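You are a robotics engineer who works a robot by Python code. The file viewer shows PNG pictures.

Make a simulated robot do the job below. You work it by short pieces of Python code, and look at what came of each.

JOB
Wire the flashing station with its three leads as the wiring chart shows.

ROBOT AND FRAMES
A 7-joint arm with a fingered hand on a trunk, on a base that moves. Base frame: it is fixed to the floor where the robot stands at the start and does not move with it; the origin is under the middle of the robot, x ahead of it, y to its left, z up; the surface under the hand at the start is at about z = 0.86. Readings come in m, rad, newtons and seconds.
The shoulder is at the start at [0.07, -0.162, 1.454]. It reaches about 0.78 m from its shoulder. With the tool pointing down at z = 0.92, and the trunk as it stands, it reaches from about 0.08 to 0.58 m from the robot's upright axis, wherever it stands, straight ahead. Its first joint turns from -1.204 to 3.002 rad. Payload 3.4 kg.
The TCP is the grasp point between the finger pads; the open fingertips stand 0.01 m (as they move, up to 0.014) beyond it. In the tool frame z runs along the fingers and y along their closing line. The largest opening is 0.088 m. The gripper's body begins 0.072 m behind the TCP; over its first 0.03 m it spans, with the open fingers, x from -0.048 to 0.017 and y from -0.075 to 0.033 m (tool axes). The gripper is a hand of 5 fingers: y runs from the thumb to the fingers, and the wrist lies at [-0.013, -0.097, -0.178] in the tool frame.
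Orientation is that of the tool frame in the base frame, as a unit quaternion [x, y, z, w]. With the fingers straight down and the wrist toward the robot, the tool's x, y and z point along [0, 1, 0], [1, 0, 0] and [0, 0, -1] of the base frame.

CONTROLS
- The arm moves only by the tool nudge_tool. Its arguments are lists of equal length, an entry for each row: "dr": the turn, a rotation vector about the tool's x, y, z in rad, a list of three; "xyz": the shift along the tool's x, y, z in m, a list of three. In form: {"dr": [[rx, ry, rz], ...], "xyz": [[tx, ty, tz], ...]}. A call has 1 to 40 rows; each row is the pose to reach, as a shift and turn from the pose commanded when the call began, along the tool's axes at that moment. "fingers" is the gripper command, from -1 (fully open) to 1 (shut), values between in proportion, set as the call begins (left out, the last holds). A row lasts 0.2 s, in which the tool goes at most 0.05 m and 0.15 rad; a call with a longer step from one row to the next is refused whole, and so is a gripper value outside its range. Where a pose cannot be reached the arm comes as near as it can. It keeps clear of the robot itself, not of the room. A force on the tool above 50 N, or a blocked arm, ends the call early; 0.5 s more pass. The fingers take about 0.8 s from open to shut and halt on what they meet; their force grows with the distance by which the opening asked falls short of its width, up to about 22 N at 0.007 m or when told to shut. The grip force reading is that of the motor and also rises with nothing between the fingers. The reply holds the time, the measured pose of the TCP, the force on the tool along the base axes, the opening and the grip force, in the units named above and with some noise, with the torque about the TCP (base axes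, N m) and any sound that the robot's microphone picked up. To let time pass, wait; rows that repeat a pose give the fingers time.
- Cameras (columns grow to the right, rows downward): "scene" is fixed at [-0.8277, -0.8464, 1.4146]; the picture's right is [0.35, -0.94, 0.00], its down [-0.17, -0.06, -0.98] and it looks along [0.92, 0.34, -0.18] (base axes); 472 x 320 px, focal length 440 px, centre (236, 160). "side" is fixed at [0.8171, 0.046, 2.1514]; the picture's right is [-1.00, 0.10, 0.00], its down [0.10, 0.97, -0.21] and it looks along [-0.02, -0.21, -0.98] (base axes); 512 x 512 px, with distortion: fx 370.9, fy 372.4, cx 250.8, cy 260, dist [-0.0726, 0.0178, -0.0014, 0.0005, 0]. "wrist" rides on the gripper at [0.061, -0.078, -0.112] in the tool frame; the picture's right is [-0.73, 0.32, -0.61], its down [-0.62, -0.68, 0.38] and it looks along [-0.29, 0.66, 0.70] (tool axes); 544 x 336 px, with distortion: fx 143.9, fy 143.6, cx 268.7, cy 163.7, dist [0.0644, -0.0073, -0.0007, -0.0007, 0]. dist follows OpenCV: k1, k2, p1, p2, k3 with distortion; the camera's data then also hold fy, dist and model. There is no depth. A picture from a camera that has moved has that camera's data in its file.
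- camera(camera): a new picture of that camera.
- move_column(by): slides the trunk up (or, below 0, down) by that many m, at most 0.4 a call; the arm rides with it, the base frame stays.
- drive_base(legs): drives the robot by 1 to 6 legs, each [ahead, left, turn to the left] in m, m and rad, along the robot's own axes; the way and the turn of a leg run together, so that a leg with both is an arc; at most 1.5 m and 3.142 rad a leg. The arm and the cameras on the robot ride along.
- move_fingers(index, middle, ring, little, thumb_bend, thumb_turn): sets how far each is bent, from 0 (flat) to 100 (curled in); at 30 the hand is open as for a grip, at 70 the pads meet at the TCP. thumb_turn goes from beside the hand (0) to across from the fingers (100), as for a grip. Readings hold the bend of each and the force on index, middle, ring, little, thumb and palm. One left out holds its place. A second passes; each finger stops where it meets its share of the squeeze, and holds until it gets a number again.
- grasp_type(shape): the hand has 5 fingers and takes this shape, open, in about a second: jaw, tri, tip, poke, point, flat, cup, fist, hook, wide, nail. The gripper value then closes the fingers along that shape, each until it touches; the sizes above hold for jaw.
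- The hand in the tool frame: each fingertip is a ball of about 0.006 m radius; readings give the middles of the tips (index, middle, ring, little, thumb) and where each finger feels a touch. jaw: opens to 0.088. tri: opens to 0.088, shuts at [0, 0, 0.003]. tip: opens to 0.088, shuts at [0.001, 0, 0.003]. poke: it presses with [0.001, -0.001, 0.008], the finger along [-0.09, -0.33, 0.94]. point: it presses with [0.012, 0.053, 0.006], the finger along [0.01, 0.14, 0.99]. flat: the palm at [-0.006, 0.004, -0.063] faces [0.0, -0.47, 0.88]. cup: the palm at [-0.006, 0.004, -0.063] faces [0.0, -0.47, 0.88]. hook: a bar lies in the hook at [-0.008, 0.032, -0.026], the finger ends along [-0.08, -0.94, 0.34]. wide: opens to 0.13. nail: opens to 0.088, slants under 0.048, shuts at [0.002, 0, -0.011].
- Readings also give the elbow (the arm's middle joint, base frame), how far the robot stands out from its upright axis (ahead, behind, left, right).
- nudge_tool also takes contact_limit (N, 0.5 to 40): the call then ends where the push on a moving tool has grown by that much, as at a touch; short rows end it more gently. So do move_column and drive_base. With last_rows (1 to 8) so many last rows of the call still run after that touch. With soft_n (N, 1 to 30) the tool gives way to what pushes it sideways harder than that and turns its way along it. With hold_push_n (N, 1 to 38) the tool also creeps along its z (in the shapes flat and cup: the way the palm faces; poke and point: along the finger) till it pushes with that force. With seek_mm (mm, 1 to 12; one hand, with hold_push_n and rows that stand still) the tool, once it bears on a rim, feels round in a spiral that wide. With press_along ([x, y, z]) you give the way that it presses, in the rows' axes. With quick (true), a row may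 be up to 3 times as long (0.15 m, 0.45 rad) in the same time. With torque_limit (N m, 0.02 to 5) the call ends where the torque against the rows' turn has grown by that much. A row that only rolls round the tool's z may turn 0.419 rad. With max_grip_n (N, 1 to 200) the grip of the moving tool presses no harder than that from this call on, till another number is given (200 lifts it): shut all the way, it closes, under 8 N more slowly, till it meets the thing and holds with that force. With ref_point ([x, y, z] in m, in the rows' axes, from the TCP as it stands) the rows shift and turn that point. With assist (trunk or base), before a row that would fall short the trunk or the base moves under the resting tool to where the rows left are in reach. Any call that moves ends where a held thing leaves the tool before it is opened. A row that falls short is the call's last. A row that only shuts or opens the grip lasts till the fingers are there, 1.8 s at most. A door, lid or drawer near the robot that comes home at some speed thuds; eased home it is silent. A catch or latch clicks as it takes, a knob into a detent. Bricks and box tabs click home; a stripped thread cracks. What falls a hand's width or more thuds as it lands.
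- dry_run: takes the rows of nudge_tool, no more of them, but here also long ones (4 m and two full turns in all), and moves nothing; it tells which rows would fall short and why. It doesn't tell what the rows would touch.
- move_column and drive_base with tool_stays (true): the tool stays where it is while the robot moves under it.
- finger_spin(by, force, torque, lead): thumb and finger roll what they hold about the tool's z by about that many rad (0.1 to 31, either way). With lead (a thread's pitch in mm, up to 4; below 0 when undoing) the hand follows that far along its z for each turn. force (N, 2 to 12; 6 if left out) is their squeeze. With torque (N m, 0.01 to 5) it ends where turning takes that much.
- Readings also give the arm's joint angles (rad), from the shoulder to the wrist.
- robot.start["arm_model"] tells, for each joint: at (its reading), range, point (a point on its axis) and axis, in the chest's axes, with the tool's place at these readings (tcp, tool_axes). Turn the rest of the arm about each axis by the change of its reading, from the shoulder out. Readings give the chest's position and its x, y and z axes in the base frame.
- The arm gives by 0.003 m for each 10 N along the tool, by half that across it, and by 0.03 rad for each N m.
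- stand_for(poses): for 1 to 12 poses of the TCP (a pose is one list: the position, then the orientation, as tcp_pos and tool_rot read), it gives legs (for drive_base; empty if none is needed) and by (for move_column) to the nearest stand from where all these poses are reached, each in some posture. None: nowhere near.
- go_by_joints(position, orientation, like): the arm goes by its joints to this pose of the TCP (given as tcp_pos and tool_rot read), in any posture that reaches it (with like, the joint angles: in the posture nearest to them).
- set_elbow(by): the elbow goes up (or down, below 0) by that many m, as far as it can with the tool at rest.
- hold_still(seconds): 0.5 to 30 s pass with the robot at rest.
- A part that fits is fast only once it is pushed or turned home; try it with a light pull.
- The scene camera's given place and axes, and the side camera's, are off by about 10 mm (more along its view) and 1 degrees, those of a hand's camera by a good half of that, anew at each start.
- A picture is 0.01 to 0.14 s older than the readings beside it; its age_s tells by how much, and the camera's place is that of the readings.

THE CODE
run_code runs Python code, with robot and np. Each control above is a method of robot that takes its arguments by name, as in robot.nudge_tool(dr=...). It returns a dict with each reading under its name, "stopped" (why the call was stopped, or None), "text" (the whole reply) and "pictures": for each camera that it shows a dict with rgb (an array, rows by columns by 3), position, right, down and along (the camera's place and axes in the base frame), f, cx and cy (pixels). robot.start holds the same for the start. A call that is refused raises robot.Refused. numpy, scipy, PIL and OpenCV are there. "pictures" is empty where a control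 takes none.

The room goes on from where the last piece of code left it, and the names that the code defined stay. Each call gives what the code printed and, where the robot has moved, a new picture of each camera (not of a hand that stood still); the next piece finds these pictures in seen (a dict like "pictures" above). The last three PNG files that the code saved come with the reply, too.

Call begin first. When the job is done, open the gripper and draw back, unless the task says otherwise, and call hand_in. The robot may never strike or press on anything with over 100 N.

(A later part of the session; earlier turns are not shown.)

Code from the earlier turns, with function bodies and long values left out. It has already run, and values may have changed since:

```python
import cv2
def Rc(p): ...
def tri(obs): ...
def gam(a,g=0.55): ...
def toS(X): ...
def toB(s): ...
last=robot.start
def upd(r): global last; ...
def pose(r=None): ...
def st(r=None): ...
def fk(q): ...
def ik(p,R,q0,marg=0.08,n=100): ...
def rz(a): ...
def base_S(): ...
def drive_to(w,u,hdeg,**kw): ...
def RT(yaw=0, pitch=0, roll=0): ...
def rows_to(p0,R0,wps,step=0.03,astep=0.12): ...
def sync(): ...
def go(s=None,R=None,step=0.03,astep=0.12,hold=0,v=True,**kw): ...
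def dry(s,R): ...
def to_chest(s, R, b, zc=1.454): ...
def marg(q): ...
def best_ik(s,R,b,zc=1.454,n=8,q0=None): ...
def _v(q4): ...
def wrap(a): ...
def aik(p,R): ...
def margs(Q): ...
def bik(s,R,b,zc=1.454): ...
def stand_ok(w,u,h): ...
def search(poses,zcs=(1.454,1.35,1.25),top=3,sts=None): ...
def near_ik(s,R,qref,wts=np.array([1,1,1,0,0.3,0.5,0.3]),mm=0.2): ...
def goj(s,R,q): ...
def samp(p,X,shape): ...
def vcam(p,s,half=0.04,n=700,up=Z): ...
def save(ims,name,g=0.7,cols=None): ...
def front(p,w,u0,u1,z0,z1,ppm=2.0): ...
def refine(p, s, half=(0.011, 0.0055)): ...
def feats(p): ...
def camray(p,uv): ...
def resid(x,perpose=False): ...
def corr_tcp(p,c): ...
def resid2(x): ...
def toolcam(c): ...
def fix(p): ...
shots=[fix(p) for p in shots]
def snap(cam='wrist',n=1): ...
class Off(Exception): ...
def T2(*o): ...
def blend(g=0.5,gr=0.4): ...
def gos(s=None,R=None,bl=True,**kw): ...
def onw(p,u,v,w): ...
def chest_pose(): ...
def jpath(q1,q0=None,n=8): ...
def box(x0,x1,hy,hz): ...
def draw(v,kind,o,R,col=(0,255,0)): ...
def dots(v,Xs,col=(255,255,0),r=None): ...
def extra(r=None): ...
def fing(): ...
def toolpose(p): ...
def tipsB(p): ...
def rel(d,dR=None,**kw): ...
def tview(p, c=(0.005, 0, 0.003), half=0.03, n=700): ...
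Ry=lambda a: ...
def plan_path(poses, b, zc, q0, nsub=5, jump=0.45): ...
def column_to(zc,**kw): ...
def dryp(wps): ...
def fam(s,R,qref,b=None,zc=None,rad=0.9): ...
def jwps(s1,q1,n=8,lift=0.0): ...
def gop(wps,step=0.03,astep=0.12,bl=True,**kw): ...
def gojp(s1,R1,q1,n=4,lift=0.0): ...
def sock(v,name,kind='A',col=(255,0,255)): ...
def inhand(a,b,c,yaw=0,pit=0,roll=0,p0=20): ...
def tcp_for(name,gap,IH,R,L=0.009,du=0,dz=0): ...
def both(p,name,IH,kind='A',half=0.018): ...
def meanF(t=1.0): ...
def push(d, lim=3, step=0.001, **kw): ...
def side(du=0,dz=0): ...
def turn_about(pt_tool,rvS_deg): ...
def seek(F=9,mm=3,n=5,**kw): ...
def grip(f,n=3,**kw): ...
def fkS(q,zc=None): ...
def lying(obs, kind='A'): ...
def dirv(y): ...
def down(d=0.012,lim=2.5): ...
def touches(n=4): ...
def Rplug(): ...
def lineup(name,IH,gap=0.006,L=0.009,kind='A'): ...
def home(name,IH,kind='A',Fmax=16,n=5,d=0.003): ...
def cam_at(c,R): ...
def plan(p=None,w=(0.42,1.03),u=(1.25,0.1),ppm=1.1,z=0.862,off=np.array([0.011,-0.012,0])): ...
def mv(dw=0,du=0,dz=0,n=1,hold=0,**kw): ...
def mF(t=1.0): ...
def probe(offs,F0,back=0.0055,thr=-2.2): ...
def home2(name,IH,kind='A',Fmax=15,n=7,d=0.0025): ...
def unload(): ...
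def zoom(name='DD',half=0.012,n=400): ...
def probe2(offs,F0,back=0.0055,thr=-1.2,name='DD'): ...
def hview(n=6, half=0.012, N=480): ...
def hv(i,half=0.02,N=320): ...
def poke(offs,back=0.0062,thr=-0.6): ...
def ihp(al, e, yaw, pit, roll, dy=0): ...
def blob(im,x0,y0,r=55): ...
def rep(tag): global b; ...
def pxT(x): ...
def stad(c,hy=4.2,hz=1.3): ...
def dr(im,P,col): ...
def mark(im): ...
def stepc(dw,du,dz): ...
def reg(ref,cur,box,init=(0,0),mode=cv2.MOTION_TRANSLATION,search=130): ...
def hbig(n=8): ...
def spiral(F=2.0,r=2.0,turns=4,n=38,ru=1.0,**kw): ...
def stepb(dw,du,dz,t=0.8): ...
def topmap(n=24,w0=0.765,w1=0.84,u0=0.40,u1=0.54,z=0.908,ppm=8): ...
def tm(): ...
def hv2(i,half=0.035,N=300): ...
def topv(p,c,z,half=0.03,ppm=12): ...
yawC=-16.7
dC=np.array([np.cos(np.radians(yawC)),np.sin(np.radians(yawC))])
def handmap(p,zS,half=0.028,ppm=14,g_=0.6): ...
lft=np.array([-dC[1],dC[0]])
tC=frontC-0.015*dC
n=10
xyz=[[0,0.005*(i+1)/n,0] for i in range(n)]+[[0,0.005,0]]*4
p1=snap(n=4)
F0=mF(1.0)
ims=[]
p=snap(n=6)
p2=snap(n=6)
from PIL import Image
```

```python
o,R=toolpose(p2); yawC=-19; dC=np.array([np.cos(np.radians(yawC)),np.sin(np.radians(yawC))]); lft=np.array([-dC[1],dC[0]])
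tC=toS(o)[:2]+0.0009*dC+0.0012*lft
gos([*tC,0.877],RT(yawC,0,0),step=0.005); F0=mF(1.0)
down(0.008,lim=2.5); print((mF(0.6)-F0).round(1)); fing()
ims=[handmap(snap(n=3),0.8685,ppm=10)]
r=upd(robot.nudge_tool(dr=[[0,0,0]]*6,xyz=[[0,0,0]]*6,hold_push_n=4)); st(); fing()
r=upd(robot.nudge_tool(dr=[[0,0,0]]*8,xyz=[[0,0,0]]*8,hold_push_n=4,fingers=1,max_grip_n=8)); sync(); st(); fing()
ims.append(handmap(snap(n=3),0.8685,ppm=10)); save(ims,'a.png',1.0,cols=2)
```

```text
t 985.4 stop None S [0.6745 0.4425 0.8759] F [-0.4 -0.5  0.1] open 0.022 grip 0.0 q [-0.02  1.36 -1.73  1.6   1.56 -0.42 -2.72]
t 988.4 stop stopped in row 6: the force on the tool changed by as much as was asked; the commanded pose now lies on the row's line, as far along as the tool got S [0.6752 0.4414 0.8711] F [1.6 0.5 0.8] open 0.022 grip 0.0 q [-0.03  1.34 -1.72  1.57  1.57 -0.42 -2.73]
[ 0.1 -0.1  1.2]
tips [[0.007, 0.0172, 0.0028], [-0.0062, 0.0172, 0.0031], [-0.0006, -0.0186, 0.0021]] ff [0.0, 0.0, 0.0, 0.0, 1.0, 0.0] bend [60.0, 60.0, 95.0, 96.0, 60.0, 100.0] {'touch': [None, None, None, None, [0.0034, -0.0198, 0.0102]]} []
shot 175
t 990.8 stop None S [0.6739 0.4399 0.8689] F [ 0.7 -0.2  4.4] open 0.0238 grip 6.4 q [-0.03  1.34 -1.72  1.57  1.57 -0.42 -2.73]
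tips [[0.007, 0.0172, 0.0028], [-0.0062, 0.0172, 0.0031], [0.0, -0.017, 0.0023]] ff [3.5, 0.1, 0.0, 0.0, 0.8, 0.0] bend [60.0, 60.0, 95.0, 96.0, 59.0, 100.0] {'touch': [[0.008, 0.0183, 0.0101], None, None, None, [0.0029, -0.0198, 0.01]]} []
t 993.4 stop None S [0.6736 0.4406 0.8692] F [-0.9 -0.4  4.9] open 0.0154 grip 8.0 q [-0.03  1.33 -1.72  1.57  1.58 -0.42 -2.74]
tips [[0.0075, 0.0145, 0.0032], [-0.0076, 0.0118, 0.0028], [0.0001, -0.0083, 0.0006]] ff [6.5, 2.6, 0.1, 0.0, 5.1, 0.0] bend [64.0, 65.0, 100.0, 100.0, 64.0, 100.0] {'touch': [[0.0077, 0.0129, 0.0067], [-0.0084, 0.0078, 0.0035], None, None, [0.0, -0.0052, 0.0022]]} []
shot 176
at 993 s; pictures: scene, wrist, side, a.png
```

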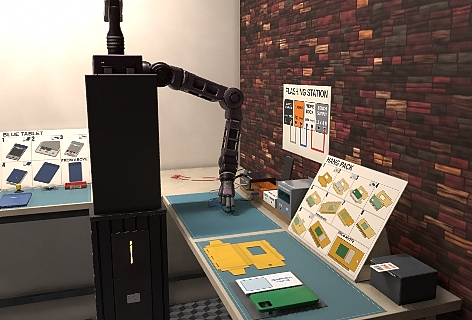

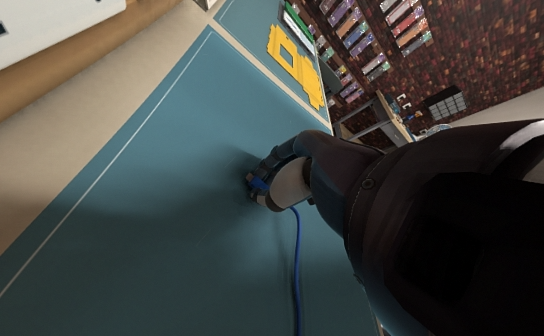

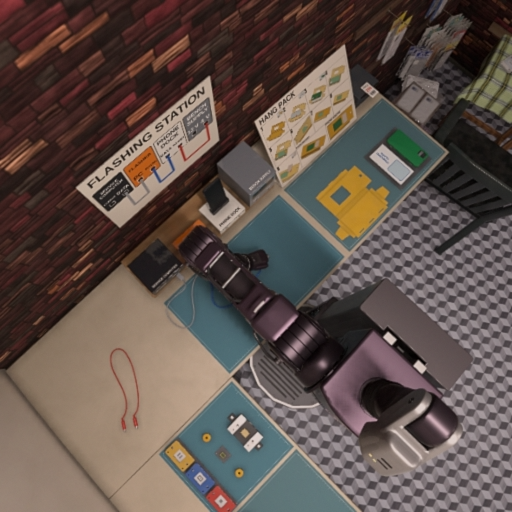

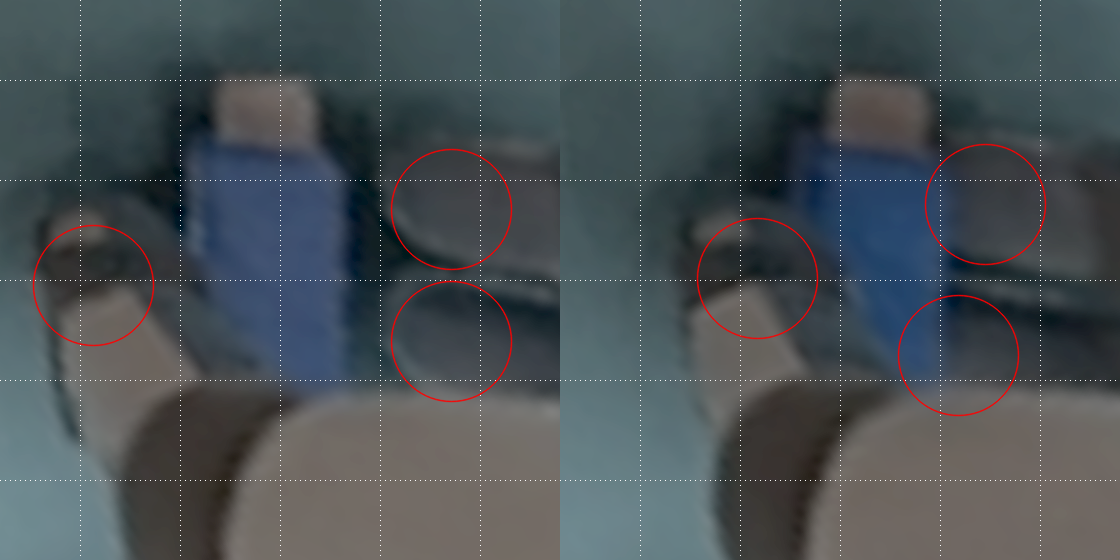

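```python
mv(0,0,0.003,n=3,hold=2); st(); fing()
mv(0,0,0.017,n=6,hold=2); st(); touches(6)
p=snap(n=6); o,R=toolpose(p); zt=toS(o)[2]
save([handmap(p,zt-0.002),vcam(p,toS(o+R@[0.008,0,0.004]),0.022,784)['rgb']],'a.png',1.0,cols=2)
```

```text
t 994.4 stop None S [0.6753 0.4434 0.8716] F [ 0.6 -0.5 -0.6] open 0.0152 grip 8.0 q [-0.03  1.34 -1.72  1.58  1.57 -0.43 -2.73]
tips [[0.0074, 0.0134, 0.0026], [-0.0076, 0.0118, 0.0028], [0.0001, -0.0083, 0.0006]] ff [2.4, 2.4, 0.1, 0.1, 5.1, 0.1] bend [64.0, 65.0, 100.0, 100.0, 64.0, 100.0] {'touch': [[0.008, 0.0095, 0.0042], [-0.008, 0.0081, 0.0039], None, None, [0.0001, -0.0053, 0.0011]]} []
t 996.1 stop None S [0.6735 0.4412 0.8889] F [0.1 0.  0.1] open 0.0152 grip 8.2 q [-0.03  1.4  -1.72  1.66  1.51 -0.42 -2.68]
touch [[8.3, 9.4, 4.1], [-7.9, 7.9, 3.8], [0.1, -5.2, 2.2]] centres [[7.4, 13.4, 2.6], [-7.6, 11.8, 2.8], [0.1, -8.3, 0.6]] y0 1.7 slope 5.2 [2.4, 2.4, 0.1, 0.1, 5.1, 0.1]
shot 177
at 999 s; pictures: scene, wrist, side, a.png
```

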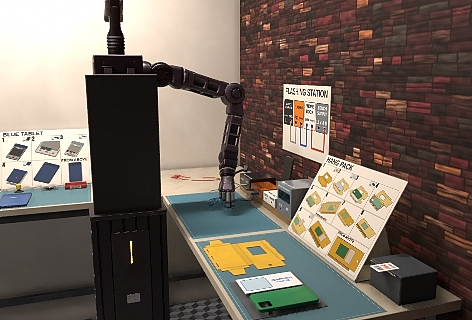

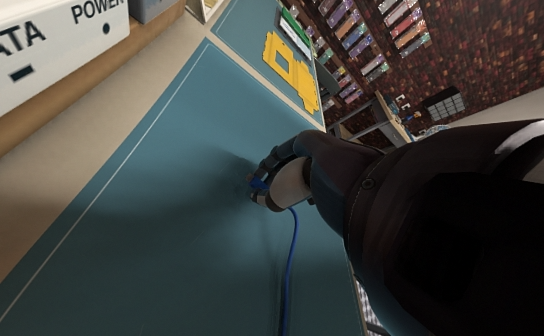

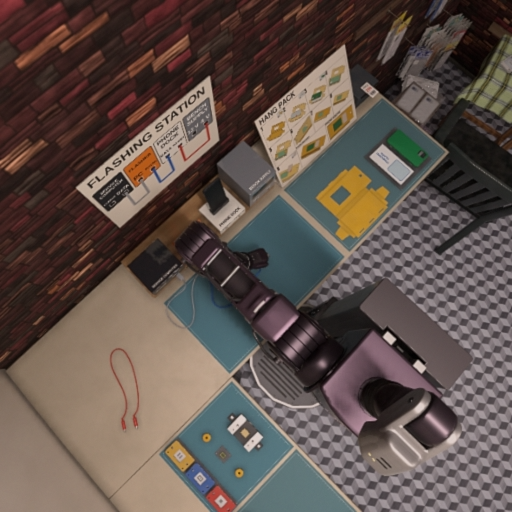

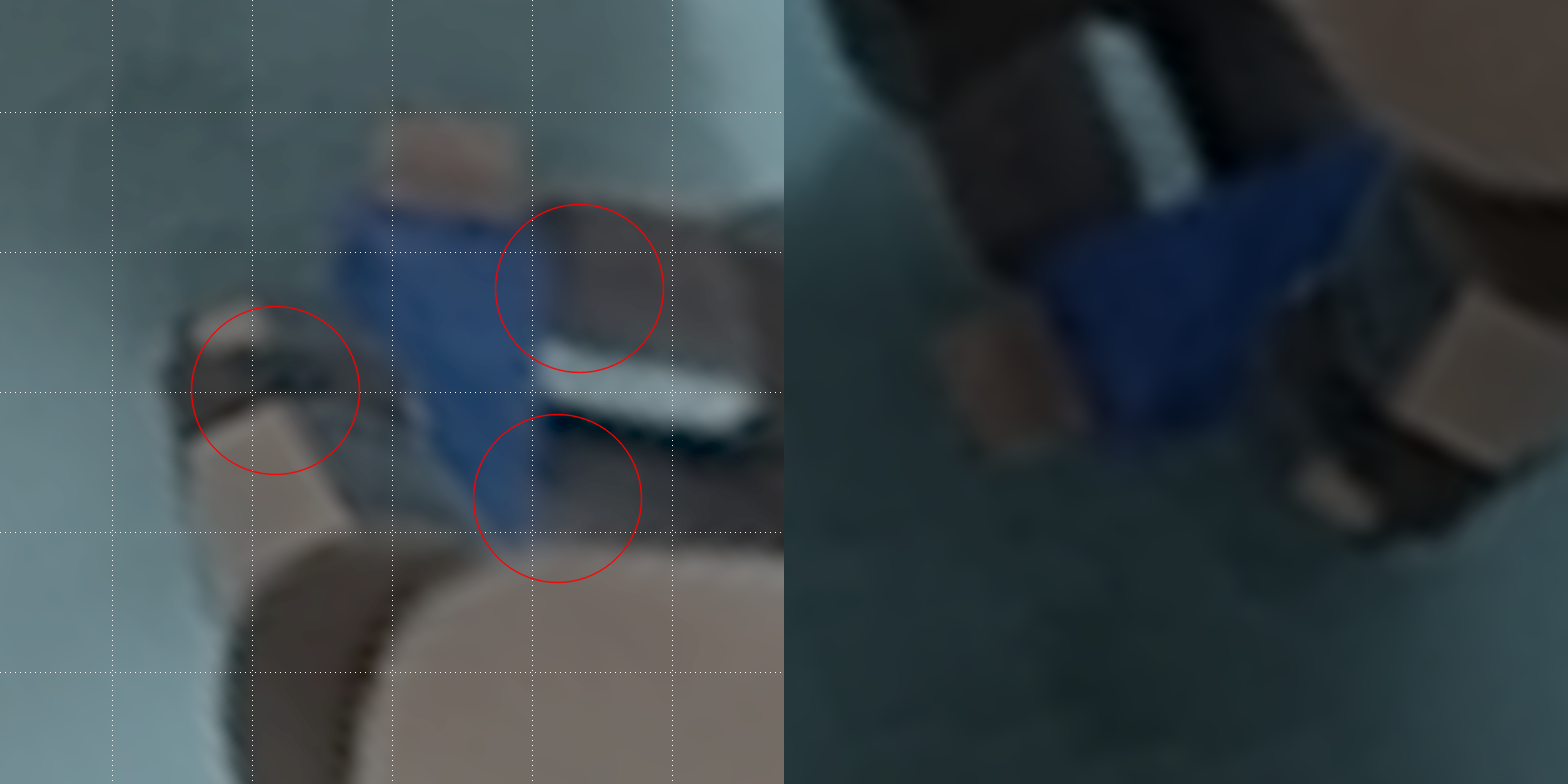

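```python
Rt=RT(-0.7,0,0)
for zc in (1.39,1.33,1.28):
  for b_ in (base_S(),(0.29,0.48,80),(0.29,0.45,90),(0.29,0.40,90),(0.29,0.46,100)):
    Q,el=aik(*to_chest([0.812,0.432,0.91],Rt,b_,zc))
    if len(Q)==0: print(zc,b_,None); continue
    m=margs(Q); k=(Q[:,5]<0)&(Q[:,1]>0)&(Q[:,6]<0); i=np.where(k,m,-9).argmax(); print(zc,np.round(b_,2),round(float(m[i]),2),Q[i].round(1))
gos([0.72,0.435,0.915],Rt,step=0.012)
grip(1,max_grip_n=12); touches(6); mF(8.0); touches(6)
```

```text
1.39 [ 0.27  0.52 90.06] -0.2 [ 0.8  0.9  2.8  1.3 -1.8 -0.5  1. ]
1.39 [ 0.29  0.48 80.  ] -0.09 [ 1.2  0.7  2.7  1.5 -2.2 -0.3  1.3]
1.39 [ 0.29  0.45 90.  ] -0.11 [ 1.   0.8  2.7  1.5 -2.  -0.4  1.2]
1.39 [ 0.29  0.4  90.  ] -0.08 [ 1.1  0.8  2.6  1.4 -2.3 -0.5  1.5]
1.39 [  0.29   0.46 100.  ] -0.24 [ 0.7  0.9  2.8  1.4 -1.7 -0.6  1.1]
1.33 [ 0.27  0.52 90.06] 0.01 [ 1.   1.   2.6  1.6 -1.8 -0.5  0.8]
1.33 [ 0.29  0.48 80.  ] 0.08 [ 1.4  0.8  2.5  1.7 -2.2 -0.3  1.2]
1.33 [ 0.29  0.45 90.  ] 0.08 [ 1.3  0.8  2.5  1.7 -2.  -0.4  1.1]
1.33 [ 0.29  0.4  90.  ] 0.09 [ 1.4  0.8  2.5  1.6 -2.3 -0.4  1.4]
1.33 [  0.29   0.46 100.  ] -0.05 [ 1.   1.   2.6  1.6 -1.7 -0.6  0.9]
1.28 [ 0.27  0.52 90.06] 0.23 [ 1.3  1.   2.3  1.7 -1.8 -0.5  0.7]
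1.28 [ 0.29  0.48 80.  ] 0.24 [ 1.7  0.8  2.3  1.8 -2.3 -0.2  1.2]
1.28 [ 0.29  0.45 90.  ] 0.27 [ 1.5  0.9  2.3  1.8 -2.1 -0.4  1. ]
1.28 [ 0.29  0.4  90.  ] 0.26 [ 1.6  0.8  2.3  1.8 -2.4 -0.4  1.4]
1.28 [  0.29   0.46 100.  ] 0.18 [ 1.2  1.   2.4  1.7 -1.8 -0.6  0.8]
t 1000.5 stop None S [0.7204 0.4379 0.9149] F [-0.5 -0.9 -0.5] open 0.0152 grip 7.5 q [-0.03  1.48 -1.74  1.71  1.17 -0.49 -2.66]
t 1001.3 stop None S [0.7204 0.4379 0.9148] F [-0.   0.3 -0.1] open 0.0134 grip 12.2 q [-0.03  1.48 -1.74  1.71  1.17 -0.49 -2.66]
tips [[0.0067, 0.013, 0.0033], [-0.0071, 0.0124, 0.002], [0.0001, -0.0083, 0.0006]] ff [3.9, 4.1, 0.0, 0.0, 7.7, 0.0] bend [64.0, 66.0, 100.0, 100.0, 65.0, 100.0] {'touch': [[0.0059, 0.0094, 0.0032], [-0.0071, 0.008, 0.0042], None, None, [-0.0001, -0.0046, 0.0033]]} []
Traceback (most recent call last):
  File "code154", line 8, in <module>
    grip(1,max_grip_n=12); touches(6); mF(8.0); touches(6)
                           ~~~~~~~^^^
  File "code60", line 10, in touches
    T=np.mean(T,0);C=np.mean(C,0); sl=(T[0,1]-T[1,1])/(T[0,0]-T[1,0])
                                       ~^^^^^
IndexError: invalid index to scalar variable.
at 1006 s; pictures: scene, wrist, side
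```

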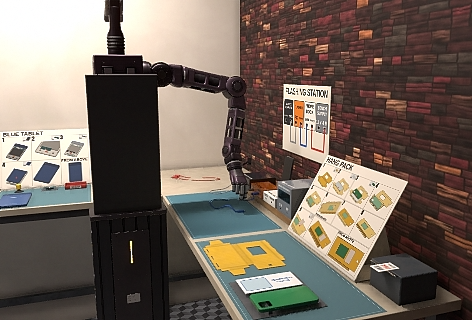

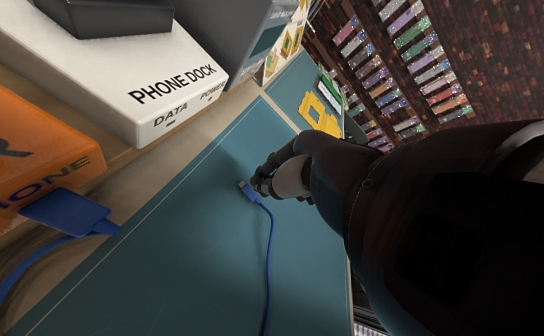

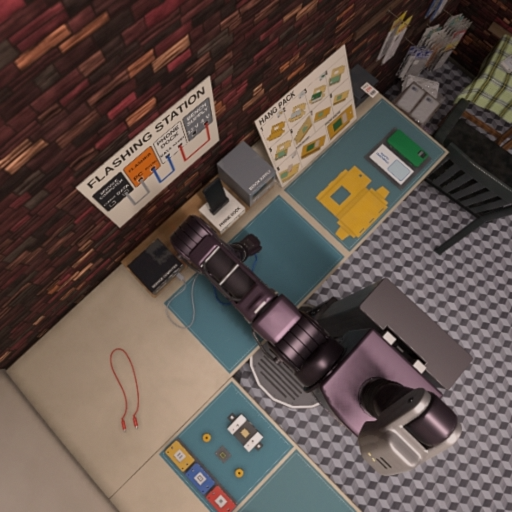

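```python
print(last['text'][-600:])
grip(0.5); sync()
gos([0.685,0.43,0.915],RT(-10,0,0),step=0.015); pA=snap(n=6)
gos([0.66,0.40,0.915],RT(-20,5,0),step=0.015); pB=snap(n=6)
save([topv(p,[0.715,0.44],0.868,half=0.035,ppm=10) for p in (pA,pB)],'a.png',1.0,cols=2)
for p in (pA,pB): print(toS(p['position']))
```

```text
i
bend: [70.0, 72.0, 100.0, 100.0, 70.0, 100.0]
finger forces: [0.1, 0.0, 0.1, 0.0, 0.0, 0.1]
fingertips: [[0.0086, 0.0047, 0.0032], [-0.0092, -0.0013, 0.0018], [-0.0216, -0.0038, -0.054], [-0.0309, -0.0055, -0.0578], [0.0, 0.0018, 0.0009]]
joint angles: [-0.028, 1.485, -1.74, 1.707, 1.168, -0.49, -2.662]
elbow: [0.9196, -0.193, 1.3509]
trunk travel left (down, up): [-0.891, 0.049]
robot x, y, heading: [0.5745, 0.1244, 0.694]
stands out: [0.261, 0.261, 0.261, 0.531]
chest position: [0.5756, 0.1227, 1.4045]
chest axes: [[0.7694, 0.6388, 0.0007], [-0.6388, 0.7694, 0.0025], [0.001, -0.0024, 1.0]]
t 1009.4 stop None S [0.7203 0.438  0.9149] F [-0.1 -0.2  0.8] open 0.0228 grip 0.1 q [-0.03  1.48 -1.74  1.71  1.17 -0.49 -2.66]
tips [[0.0065, 0.0172, 0.0024], [-0.0065, 0.0168, 0.0027], [0.0, -0.0164, 0.003]] ff [0.0, 0.0, 0.0, 0.0, 0.0, 0.0] bend [60.0, 60.0, 95.0, 96.0, 59.0, 100.0] {} []
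t 1010.5 stop None S [0.6842 0.4293 0.9141] F [0.4 0.7 0.6] open 0.0228 grip 0.1 q [-0.05  1.47 -1.74  1.77  1.18 -0.45 -2.5 ]
shot 178
t 1011.6 stop None S [0.6604 0.3994 0.9144] F [-0.8 -0.1  0.6] open 0.0228 grip 0.1 q [-0.13  1.42 -1.74  1.8   1.02 -0.39 -2.15]
shot 179
[0.7528 0.5006 1.0388]
[0.7302 0.4619 1.0423]
at 1012 s; pictures: scene, wrist, side, a.png
```

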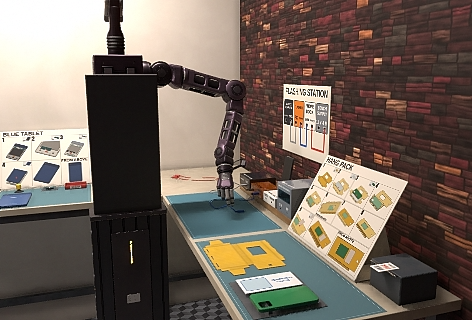

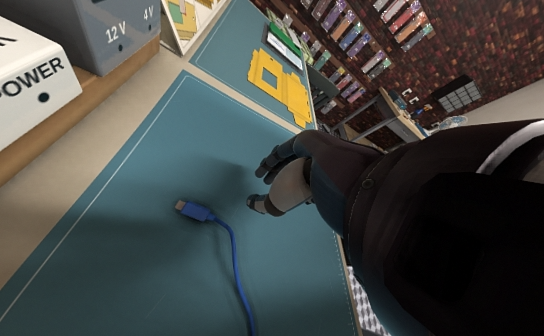

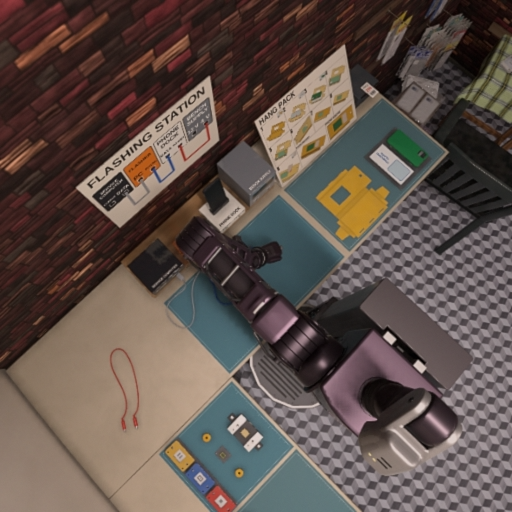

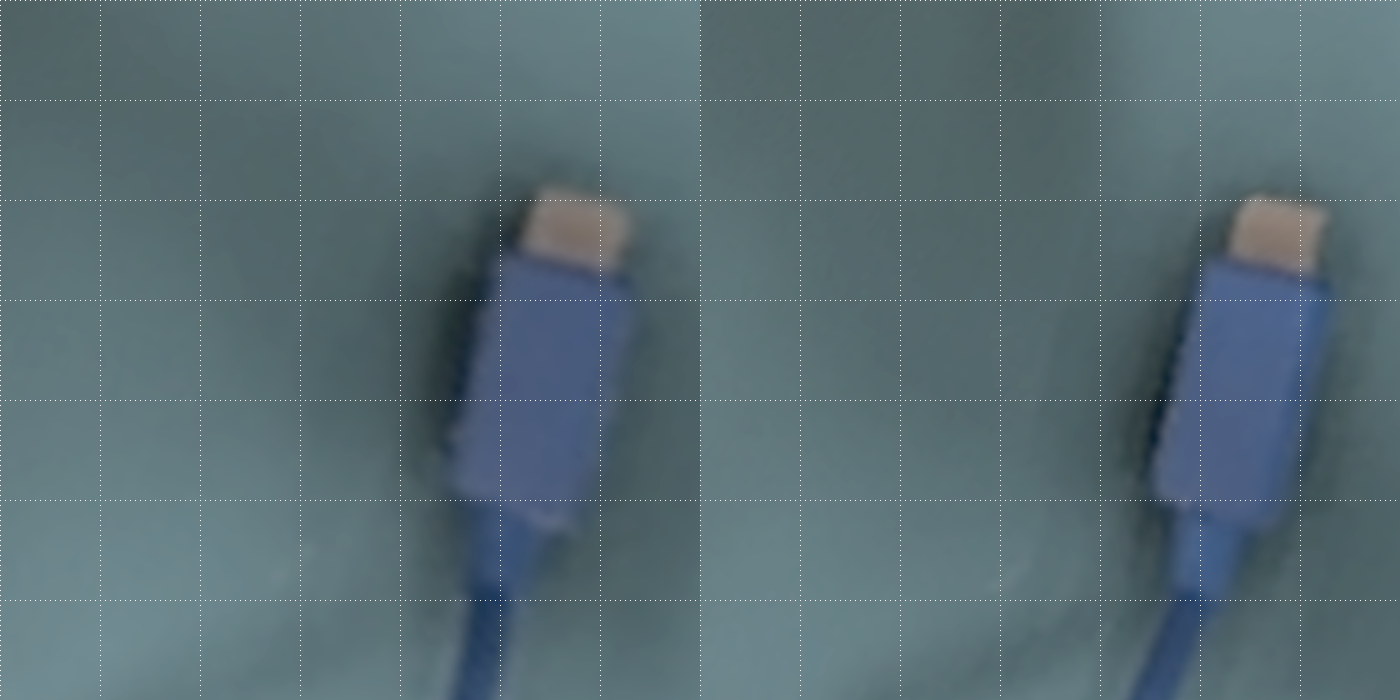

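```python
gos([0.64,0.38,0.93],RT(-12,0,0),step=0.015)
r=upd(robot.grasp_type(shape='nail')); ims=[]
for f in (0.3,0.5,0.62,0.72,0.82):
    grip(f,max_grip_n=6); p=snap(n=3); o,R=toolpose(p); v=vcam(p,toS(o),0.03,500,up=-R[:,2]); dots(v,[tipsB(p)[0],tipsB(p)[2]],r=0.006); ims.append(v['rgb'])
save(ims,'a.png',0.5,cols=3)
```

```text
t 1012.6 stop None S [0.6387 0.3792 0.9285] F [-0.8 -0.3 -0.4] open 0.0228 grip 0.1 q [-0.22  1.44 -1.74  1.88  0.7  -0.4  -2.01]
t 1015.5 stop None S [0.6388 0.3792 0.9285] F [ 0.2 -0.9  0. ] open 0.0311 grip 0.0 q [-0.22  1.44 -1.74  1.88  0.7  -0.4  -2.01]
tips [[0.0011, 0.0211, -0.0112], [-0.0071, -0.0033, -0.0387], [0.0006, -0.0223, -0.0109]] ff [0.0, 0.0, 0.0, 0.0, 0.0, 0.0] bend [66.0, 93.0, 95.0, 96.0, 47.0, 100.0] {} []
shot 180
t 1017.1 stop None S [0.6388 0.3792 0.9285] F [ 0.2 -0.3 -0.7] open 0.0211 grip 0.0 q [-0.22  1.44 -1.74  1.88  0.7  -0.4  -2.01]
tips [[0.0025, 0.0174, -0.0096], [-0.0066, -0.0029, -0.0398], [0.0022, -0.0169, -0.0122]] ff [0.0, 0.1, 0.0, 0.0, 0.1, 0.0] bend [71.0, 93.0, 95.0, 96.0, 50.0, 100.0] {} []
shot 181
t 1018.1 stop None S [0.6388 0.3792 0.9285] F [ 0.5 -0.4  0.6] open 0.016 grip 0.0 q [-0.22  1.44 -1.74  1.88  0.7  -0.4  -2.01]
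tips [[0.0017, 0.0139, -0.0094], [-0.0066, -0.0029, -0.0398], [0.0024, -0.0156, -0.0117]] ff [0.0, 0.0, 0.0, 0.0, 0.0, 0.1] bend [72.0, 93.0, 95.0, 96.0, 50.0, 100.0] {} []
shot 182
t 1019.1 stop None S [0.6388 0.3792 0.9285] F [ 0.2  0.7 -0.7] open 0.012 grip 0.2 q [-0.22  1.44 -1.74  1.88  0.7  -0.4  -2.01]
tips [[0.0036, 0.0124, -0.0106], [-0.0066, -0.0029, -0.0398], [0.0021, -0.014, -0.0118]] ff [0.1, 0.0, 0.1, 0.0, 0.0, 0.0] bend [73.0, 93.0, 95.0, 96.0, 50.0, 100.0] {} []
shot 183
t 1020.4 stop None S [0.6388 0.3792 0.9285] F [0.2 0.5 0.1] open 0.0072 grip 0.0 q [-0.22  1.44 -1.74  1.88  0.7  -0.4  -2.01]
tips [[0.0031, 0.0104, -0.0106], [-0.0066, -0.0046, -0.0392], [0.0018, -0.0112, -0.013]] ff [0.1, 0.0, 0.1, 0.0, 0.1, 0.0] bend [73.0, 93.0, 95.0, 96.0, 50.0, 100.0] {} []
shot 184
at 1020 s; pictures: scene, wrist, side, a.png
```

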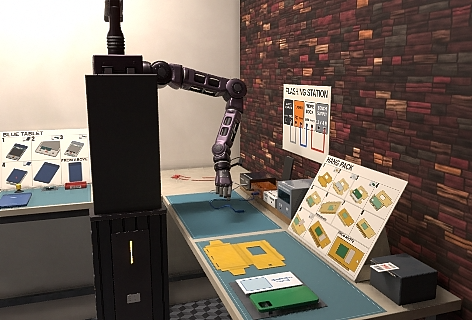

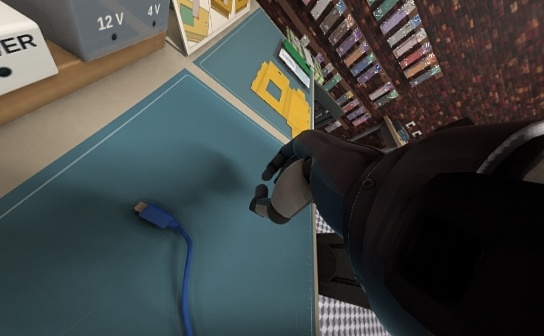

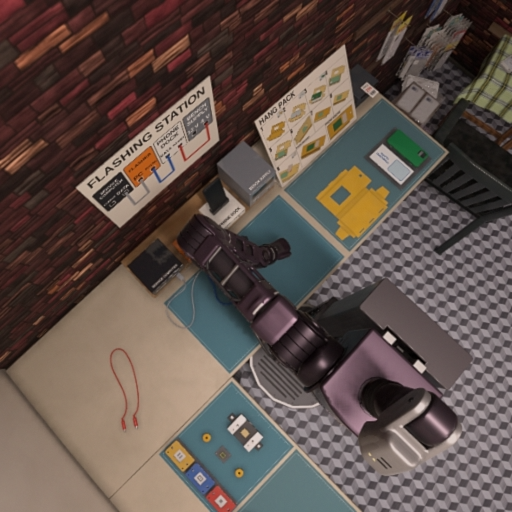

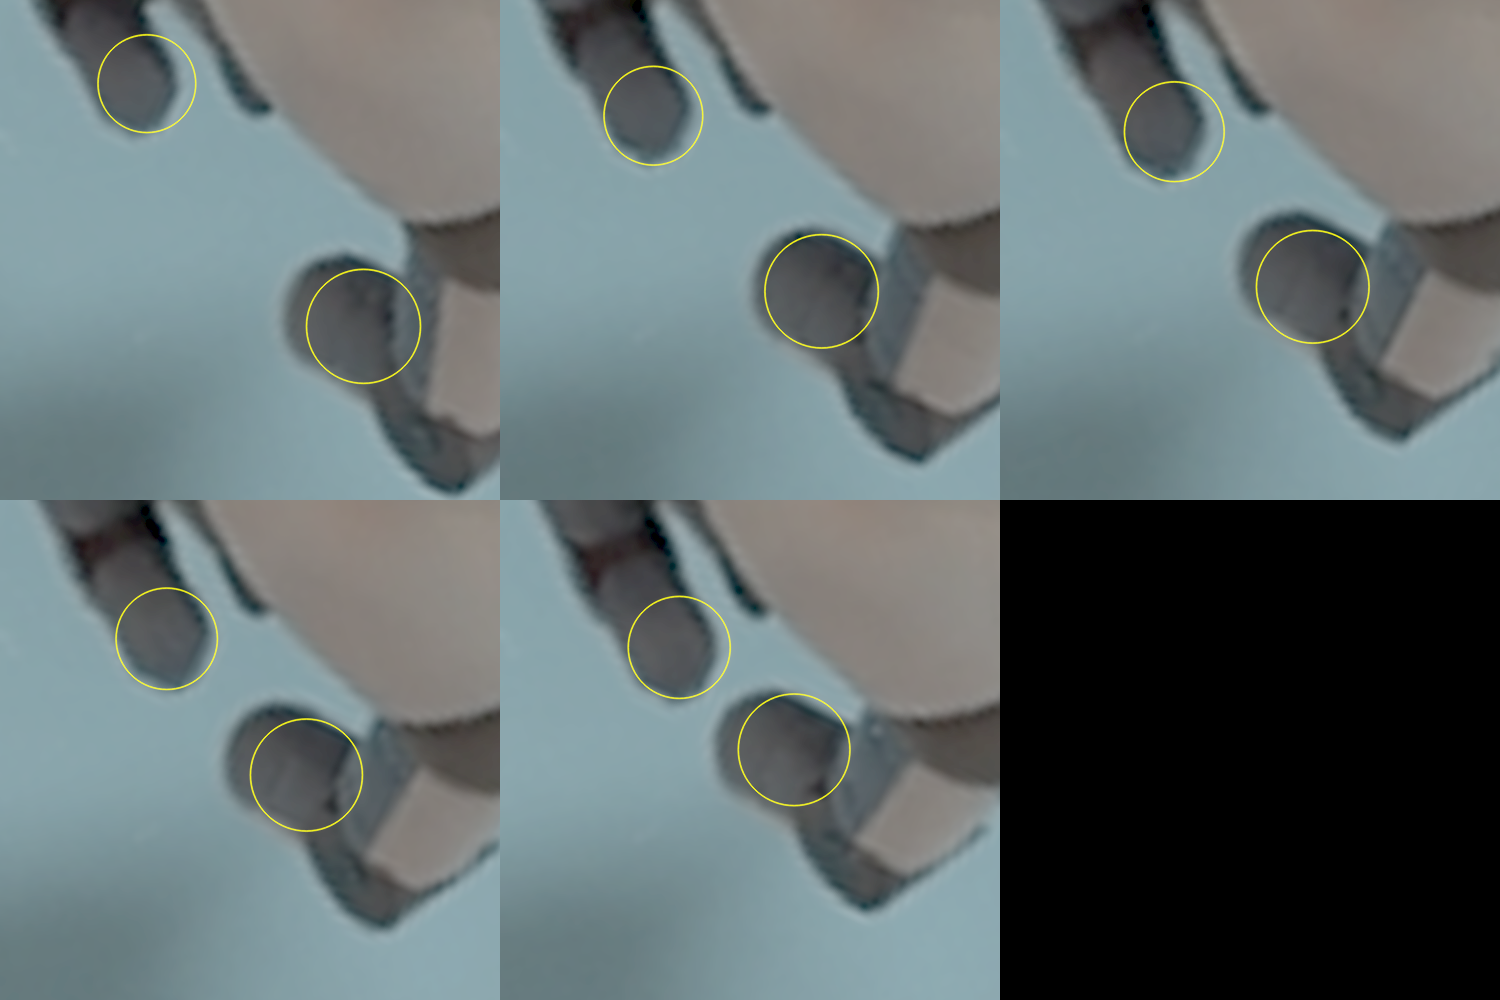

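```python
grip(0.48,max_grip_n=5); sync()
yawC=-12.5; frontC=np.array([0.7230,0.4183]); dC=np.array([np.cos(np.radians(yawC)),np.sin(np.radians(yawC))]); lft=np.array([-dC[1],dC[0]])
tC=frontC-0.0175*dC
gos([*tC,0.90],RT(yawC,0,0),step=0.015); gos([*tC,0.870],RT(yawC,0,0),step=0.008); p=snap(n=5)
save([handmap(p,0.8685)],'a.png',1.0)
```

```text
t 1021.4 stop None S [0.6388 0.3792 0.9285] F [0.3 0.  0.9] open 0.0223 grip 0.0 q [-0.22  1.44 -1.74  1.88  0.7  -0.4  -2.01]
tips [[0.002, 0.0178, -0.0095], [-0.0078, -0.003, -0.0395], [0.0022, -0.0176, -0.0116]] ff [0.0, 0.0, 0.0, 0.1, 0.1, 0.0] bend [70.0, 93.0, 95.0, 96.0, 50.0, 100.0] {} []
t 1023.0 stop None S [0.7083 0.4205 0.9049] F [-0.3 -0.4  0.1] open 0.0226 grip 0.3 q [-0.04  1.44 -1.77  1.63  1.47 -0.39 -2.78]
t 1024.4 stop None S [0.7067 0.4213 0.8703] F [-0.3  0.5  0. ] open 0.0226 grip 0.0 q [-0.06  1.33 -1.75  1.49  1.59 -0.39 -2.88]
shot 185
at 1024 s; pictures: scene, wrist, side, a.png
```

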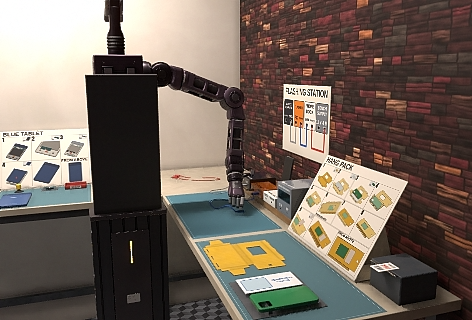

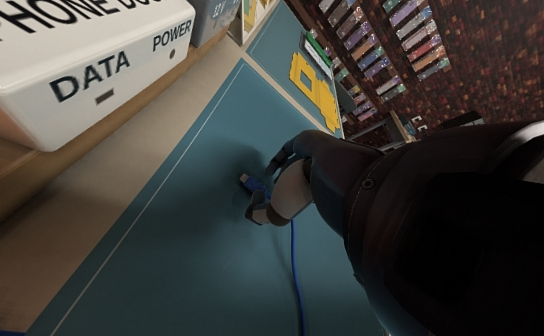

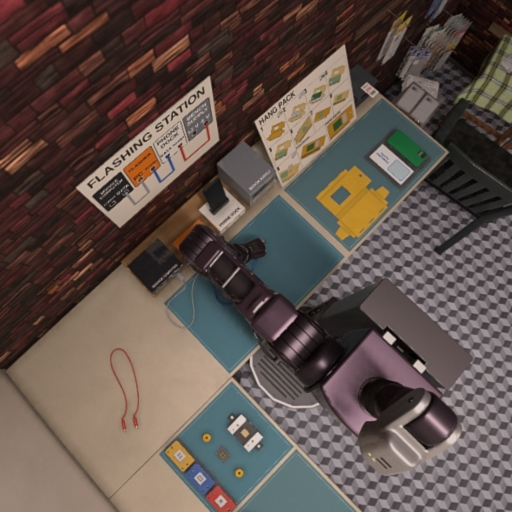

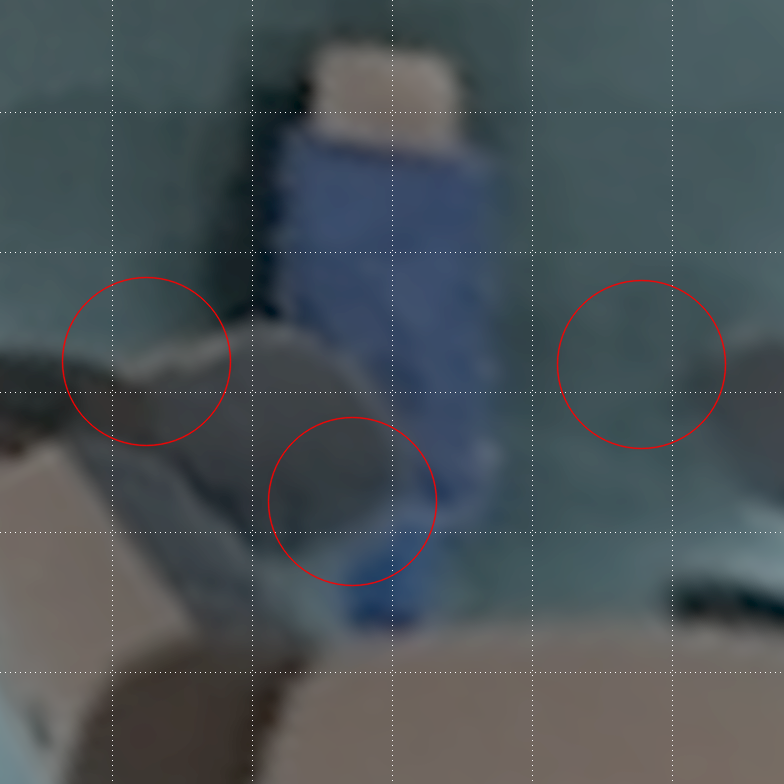

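```python
F0=mF(1.0); down(0.018,lim=2.5); fing()
r=upd(robot.nudge_tool(dr=[[0,0,0]]*5,xyz=[[0,0,0]]*5,hold_push_n=3)); st(); fing()
def iv(p,half=0.024,n=600):
    o,R=toolpose(p); v=vcam(p,toS(o+R@[0.008,0,-0.008]),half,n,up=-R[:,2]); return v['rgb']
ims=[iv(snap(n=3))]
r=upd(robot.nudge_tool(dr=[[0,0,0]]*8,xyz=[[0,0,0]]*8,hold_push_n=3,fingers=1,max_grip_n=5)); sync(); st(); fing(); ims.append(iv(snap(n=3)))
mv(0,0,0.008,n=2,hold=3); st(); fing(); p=snap(n=4); ims.append(iv(p)); ims.append(cv2.resize(handmap(p,toS(last['tcp_pos'])[2]+0.011),(600,600)))
save(ims,'a.png',0.6,cols=2)
```

```text
t 1028.2 stop stopped in row 12: the force on the tool changed by as much as was asked; the commanded pose now lies on the row's line, as far along as the tool got S [0.7065 0.4208 0.856 ] F [0.1 0.6 0.3] open 0.0227 grip 0.0 q [-0.07  1.28 -1.74  1.42  1.65 -0.39 -2.94]
tips [[0.0017, 0.0175, -0.01], [-0.0078, -0.003, -0.0395], [0.0022, -0.0176, -0.0116]] ff [0.3, 0.1, 0.0, 0.0, 0.0, 0.1] bend [70.0, 93.0, 95.0, 96.0, 50.0, 100.0] {'touch': [[0.0054, 0.0151, -0.0044], None, None, None, None]} []
t 1029.3 stop None S [0.7064 0.4222 0.8555] F [ 0.4 -2.2  3.2] open 0.0231 grip 0.0 q [-0.07  1.28 -1.74  1.41  1.65 -0.4  -2.94]
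tips [[0.0021, 0.017, -0.0111], [-0.0078, -0.003, -0.0395], [0.0022, -0.0176, -0.0116]] ff [3.1, 0.0, 0.2, 0.1, 0.0, 0.1] bend [71.0, 93.0, 95.0, 96.0, 50.0, 100.0] {'touch': [[0.0049, 0.0141, -0.0053], None, None, None, None]} []
shot 186
t 1031.7 stop None S [0.7076 0.4205 0.8534] F [-0.9  0.2  2.6] open 0.0072 grip 4.7 q [-0.07  1.28 -1.74  1.4   1.66 -0.39 -2.95]
tips [[0.0031, 0.0062, -0.012], [-0.0076, -0.002, -0.0487], [0.002, -0.0098, -0.012]] ff [5.4, 0.0, 0.0, 0.1, 3.0, 0.1] bend [75.0, 100.0, 100.0, 100.0, 50.0, 100.0] {'touch': [[0.0039, 0.0074, -0.0093], None, None, None, [0.0029, -0.0061, -0.0109]]} []
shot 187
t 1032.8 stop None S [0.7068 0.4209 0.8603] F [ 1.  -0.4 -0.4] open 0.0063 grip 5.2 q [-0.07  1.3  -1.74  1.44  1.62 -0.39 -2.91]
tips [[0.0031, 0.0074, -0.0111], [-0.0076, -0.002, -0.0487], [0.002, -0.0098, -0.012]] ff [2.9, 0.0, 0.0, 0.0, 2.8, 0.0] bend [75.0, 100.0, 100.0, 100.0, 50.0, 100.0] {'touch': [[0.0026, 0.0025, -0.0118], None, None, None, [0.0023, -0.005, -0.0105]]} []
shot 188
at 1033 s; pictures: scene, wrist, side, a.png
```

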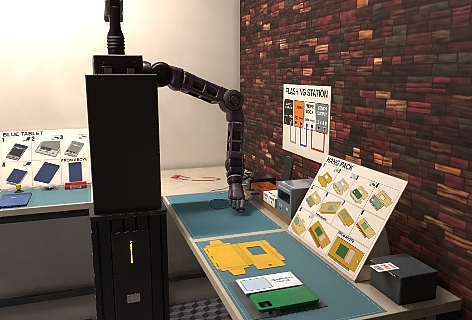

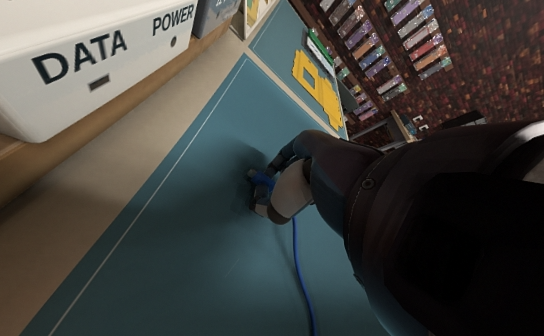

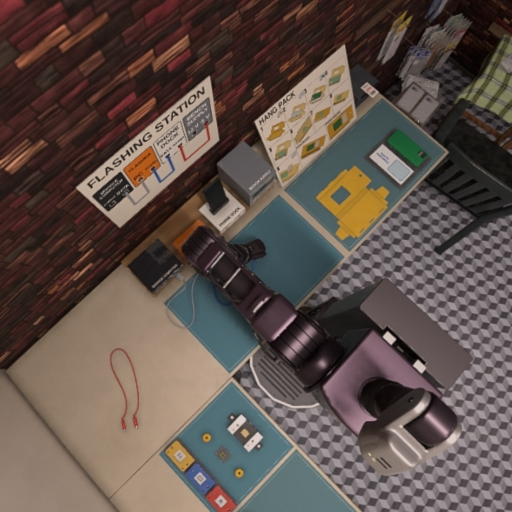

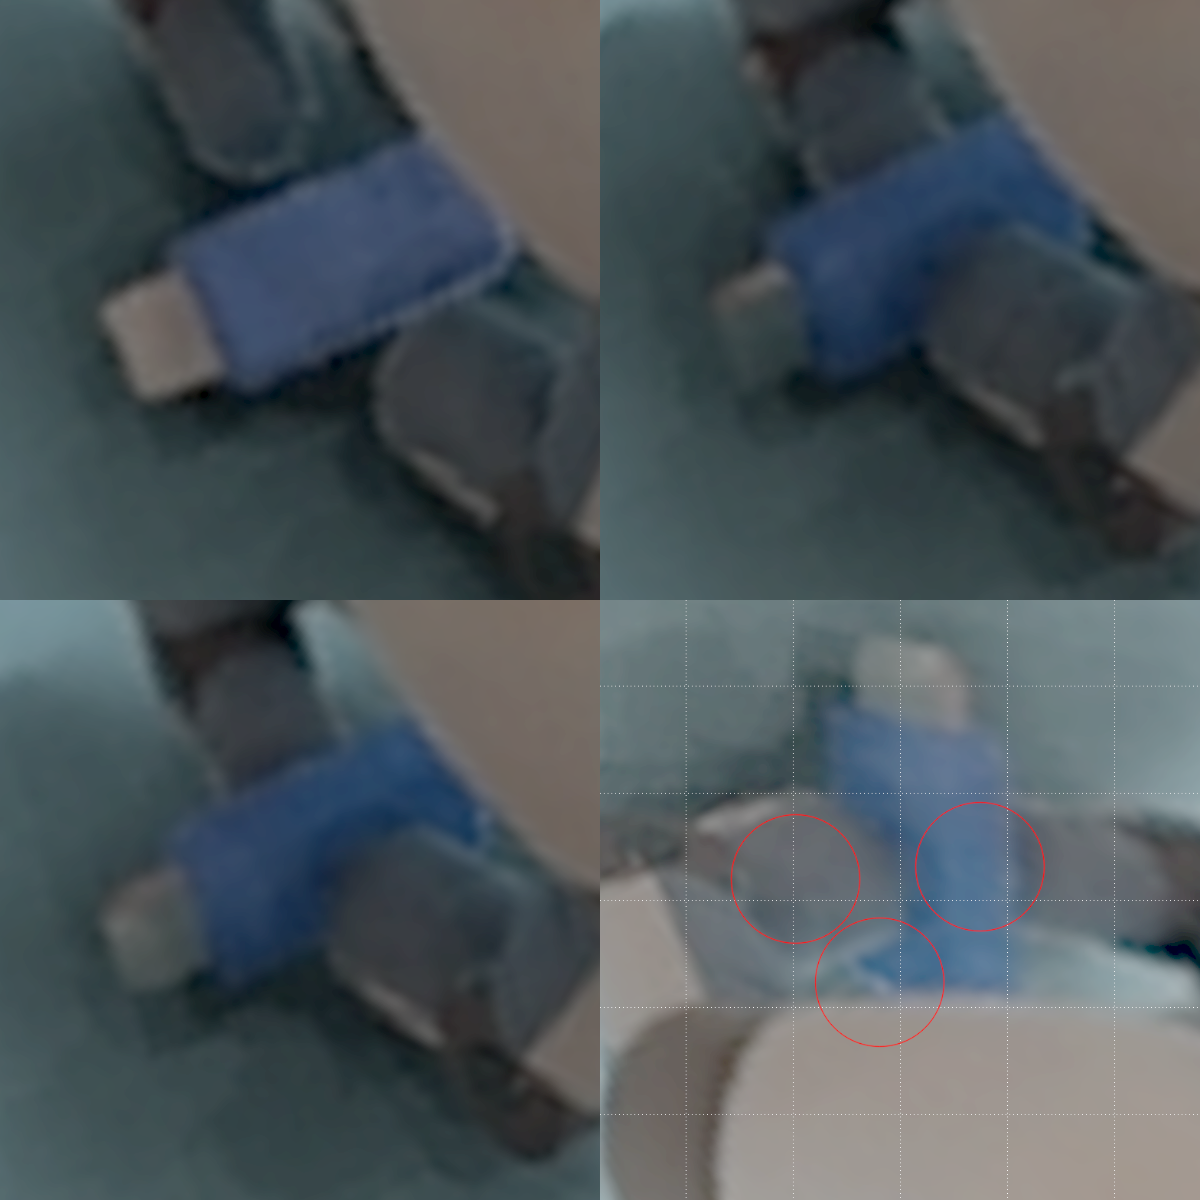

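```python
def t2(n=8):
    T=[];C=[]
    for k in range(n):
        upd(robot.hold_still(seconds=0.5)); t=last.get('touch')
        if t and t[0] is not None and t[4] is not None: T.append([t[0],t[4]]); C.append(np.array(last['fingertips'])[[0,4]])
    T=np.mean(T,0)*1000;C=np.mean(C,0)*1000; print('touch',T.round(1).tolist(),'centres',C.round(1).tolist(),last['finger forces']); return T,C
grip(1,max_grip_n=12); t2(); p=snap(n=4); ims=[iv(p)]
save(ims,'a.png',0.6)
dryp([([0.70,0.42,0.90],RT(-10,20,0)),([0.76,0.42,0.96],RT(-5,42,0)),([0.85,0.42,0.96],RT(-5,42,0)),([0.85,0.42,0.93],RT(-5,42,0))])
v=vcam(shots[185],[0.826,0.43,0.92],0.04,600)
f_=front(shots[185],0.8255,0.46,0.35,0.87,0.96,ppm=6); save([f_ if not isinstance(f_,dict) else f_['rgb']],'b.png',0.8)
```

```text
t 1033.6 stop None S [0.7069 0.4211 0.8603] F [-1.1  1.4 -0.1] open 0.0034 grip 12.6 q [-0.07  1.3  -1.74  1.44  1.62 -0.39 -2.92]
tips [[0.0067, 0.0067, -0.0104], [-0.0067, -0.0021, -0.0489], [0.0013, -0.0087, -0.0119]] ff [9.4, 0.0, 0.1, 0.1, 9.5, 0.0] bend [75.0, 100.0, 100.0, 100.0, 50.0, 100.0] {'touch': [[0.0036, 0.003, -0.0105], None, None, None, [0.0027, -0.0051, -0.0111]]} []
touch [[4.7, 3.0, -10.8], [3.7, -5.0, -11.0]] centres [[4.8, 5.9, -11.0], [3.7, -9.1, -11.9]] [11.0, 0.0, 0.0, 0.0, 11.3, 0.0]
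shot 189
every row is in reach
at 1039 s; pictures: scene, wrist, side, a.png, b.png
```

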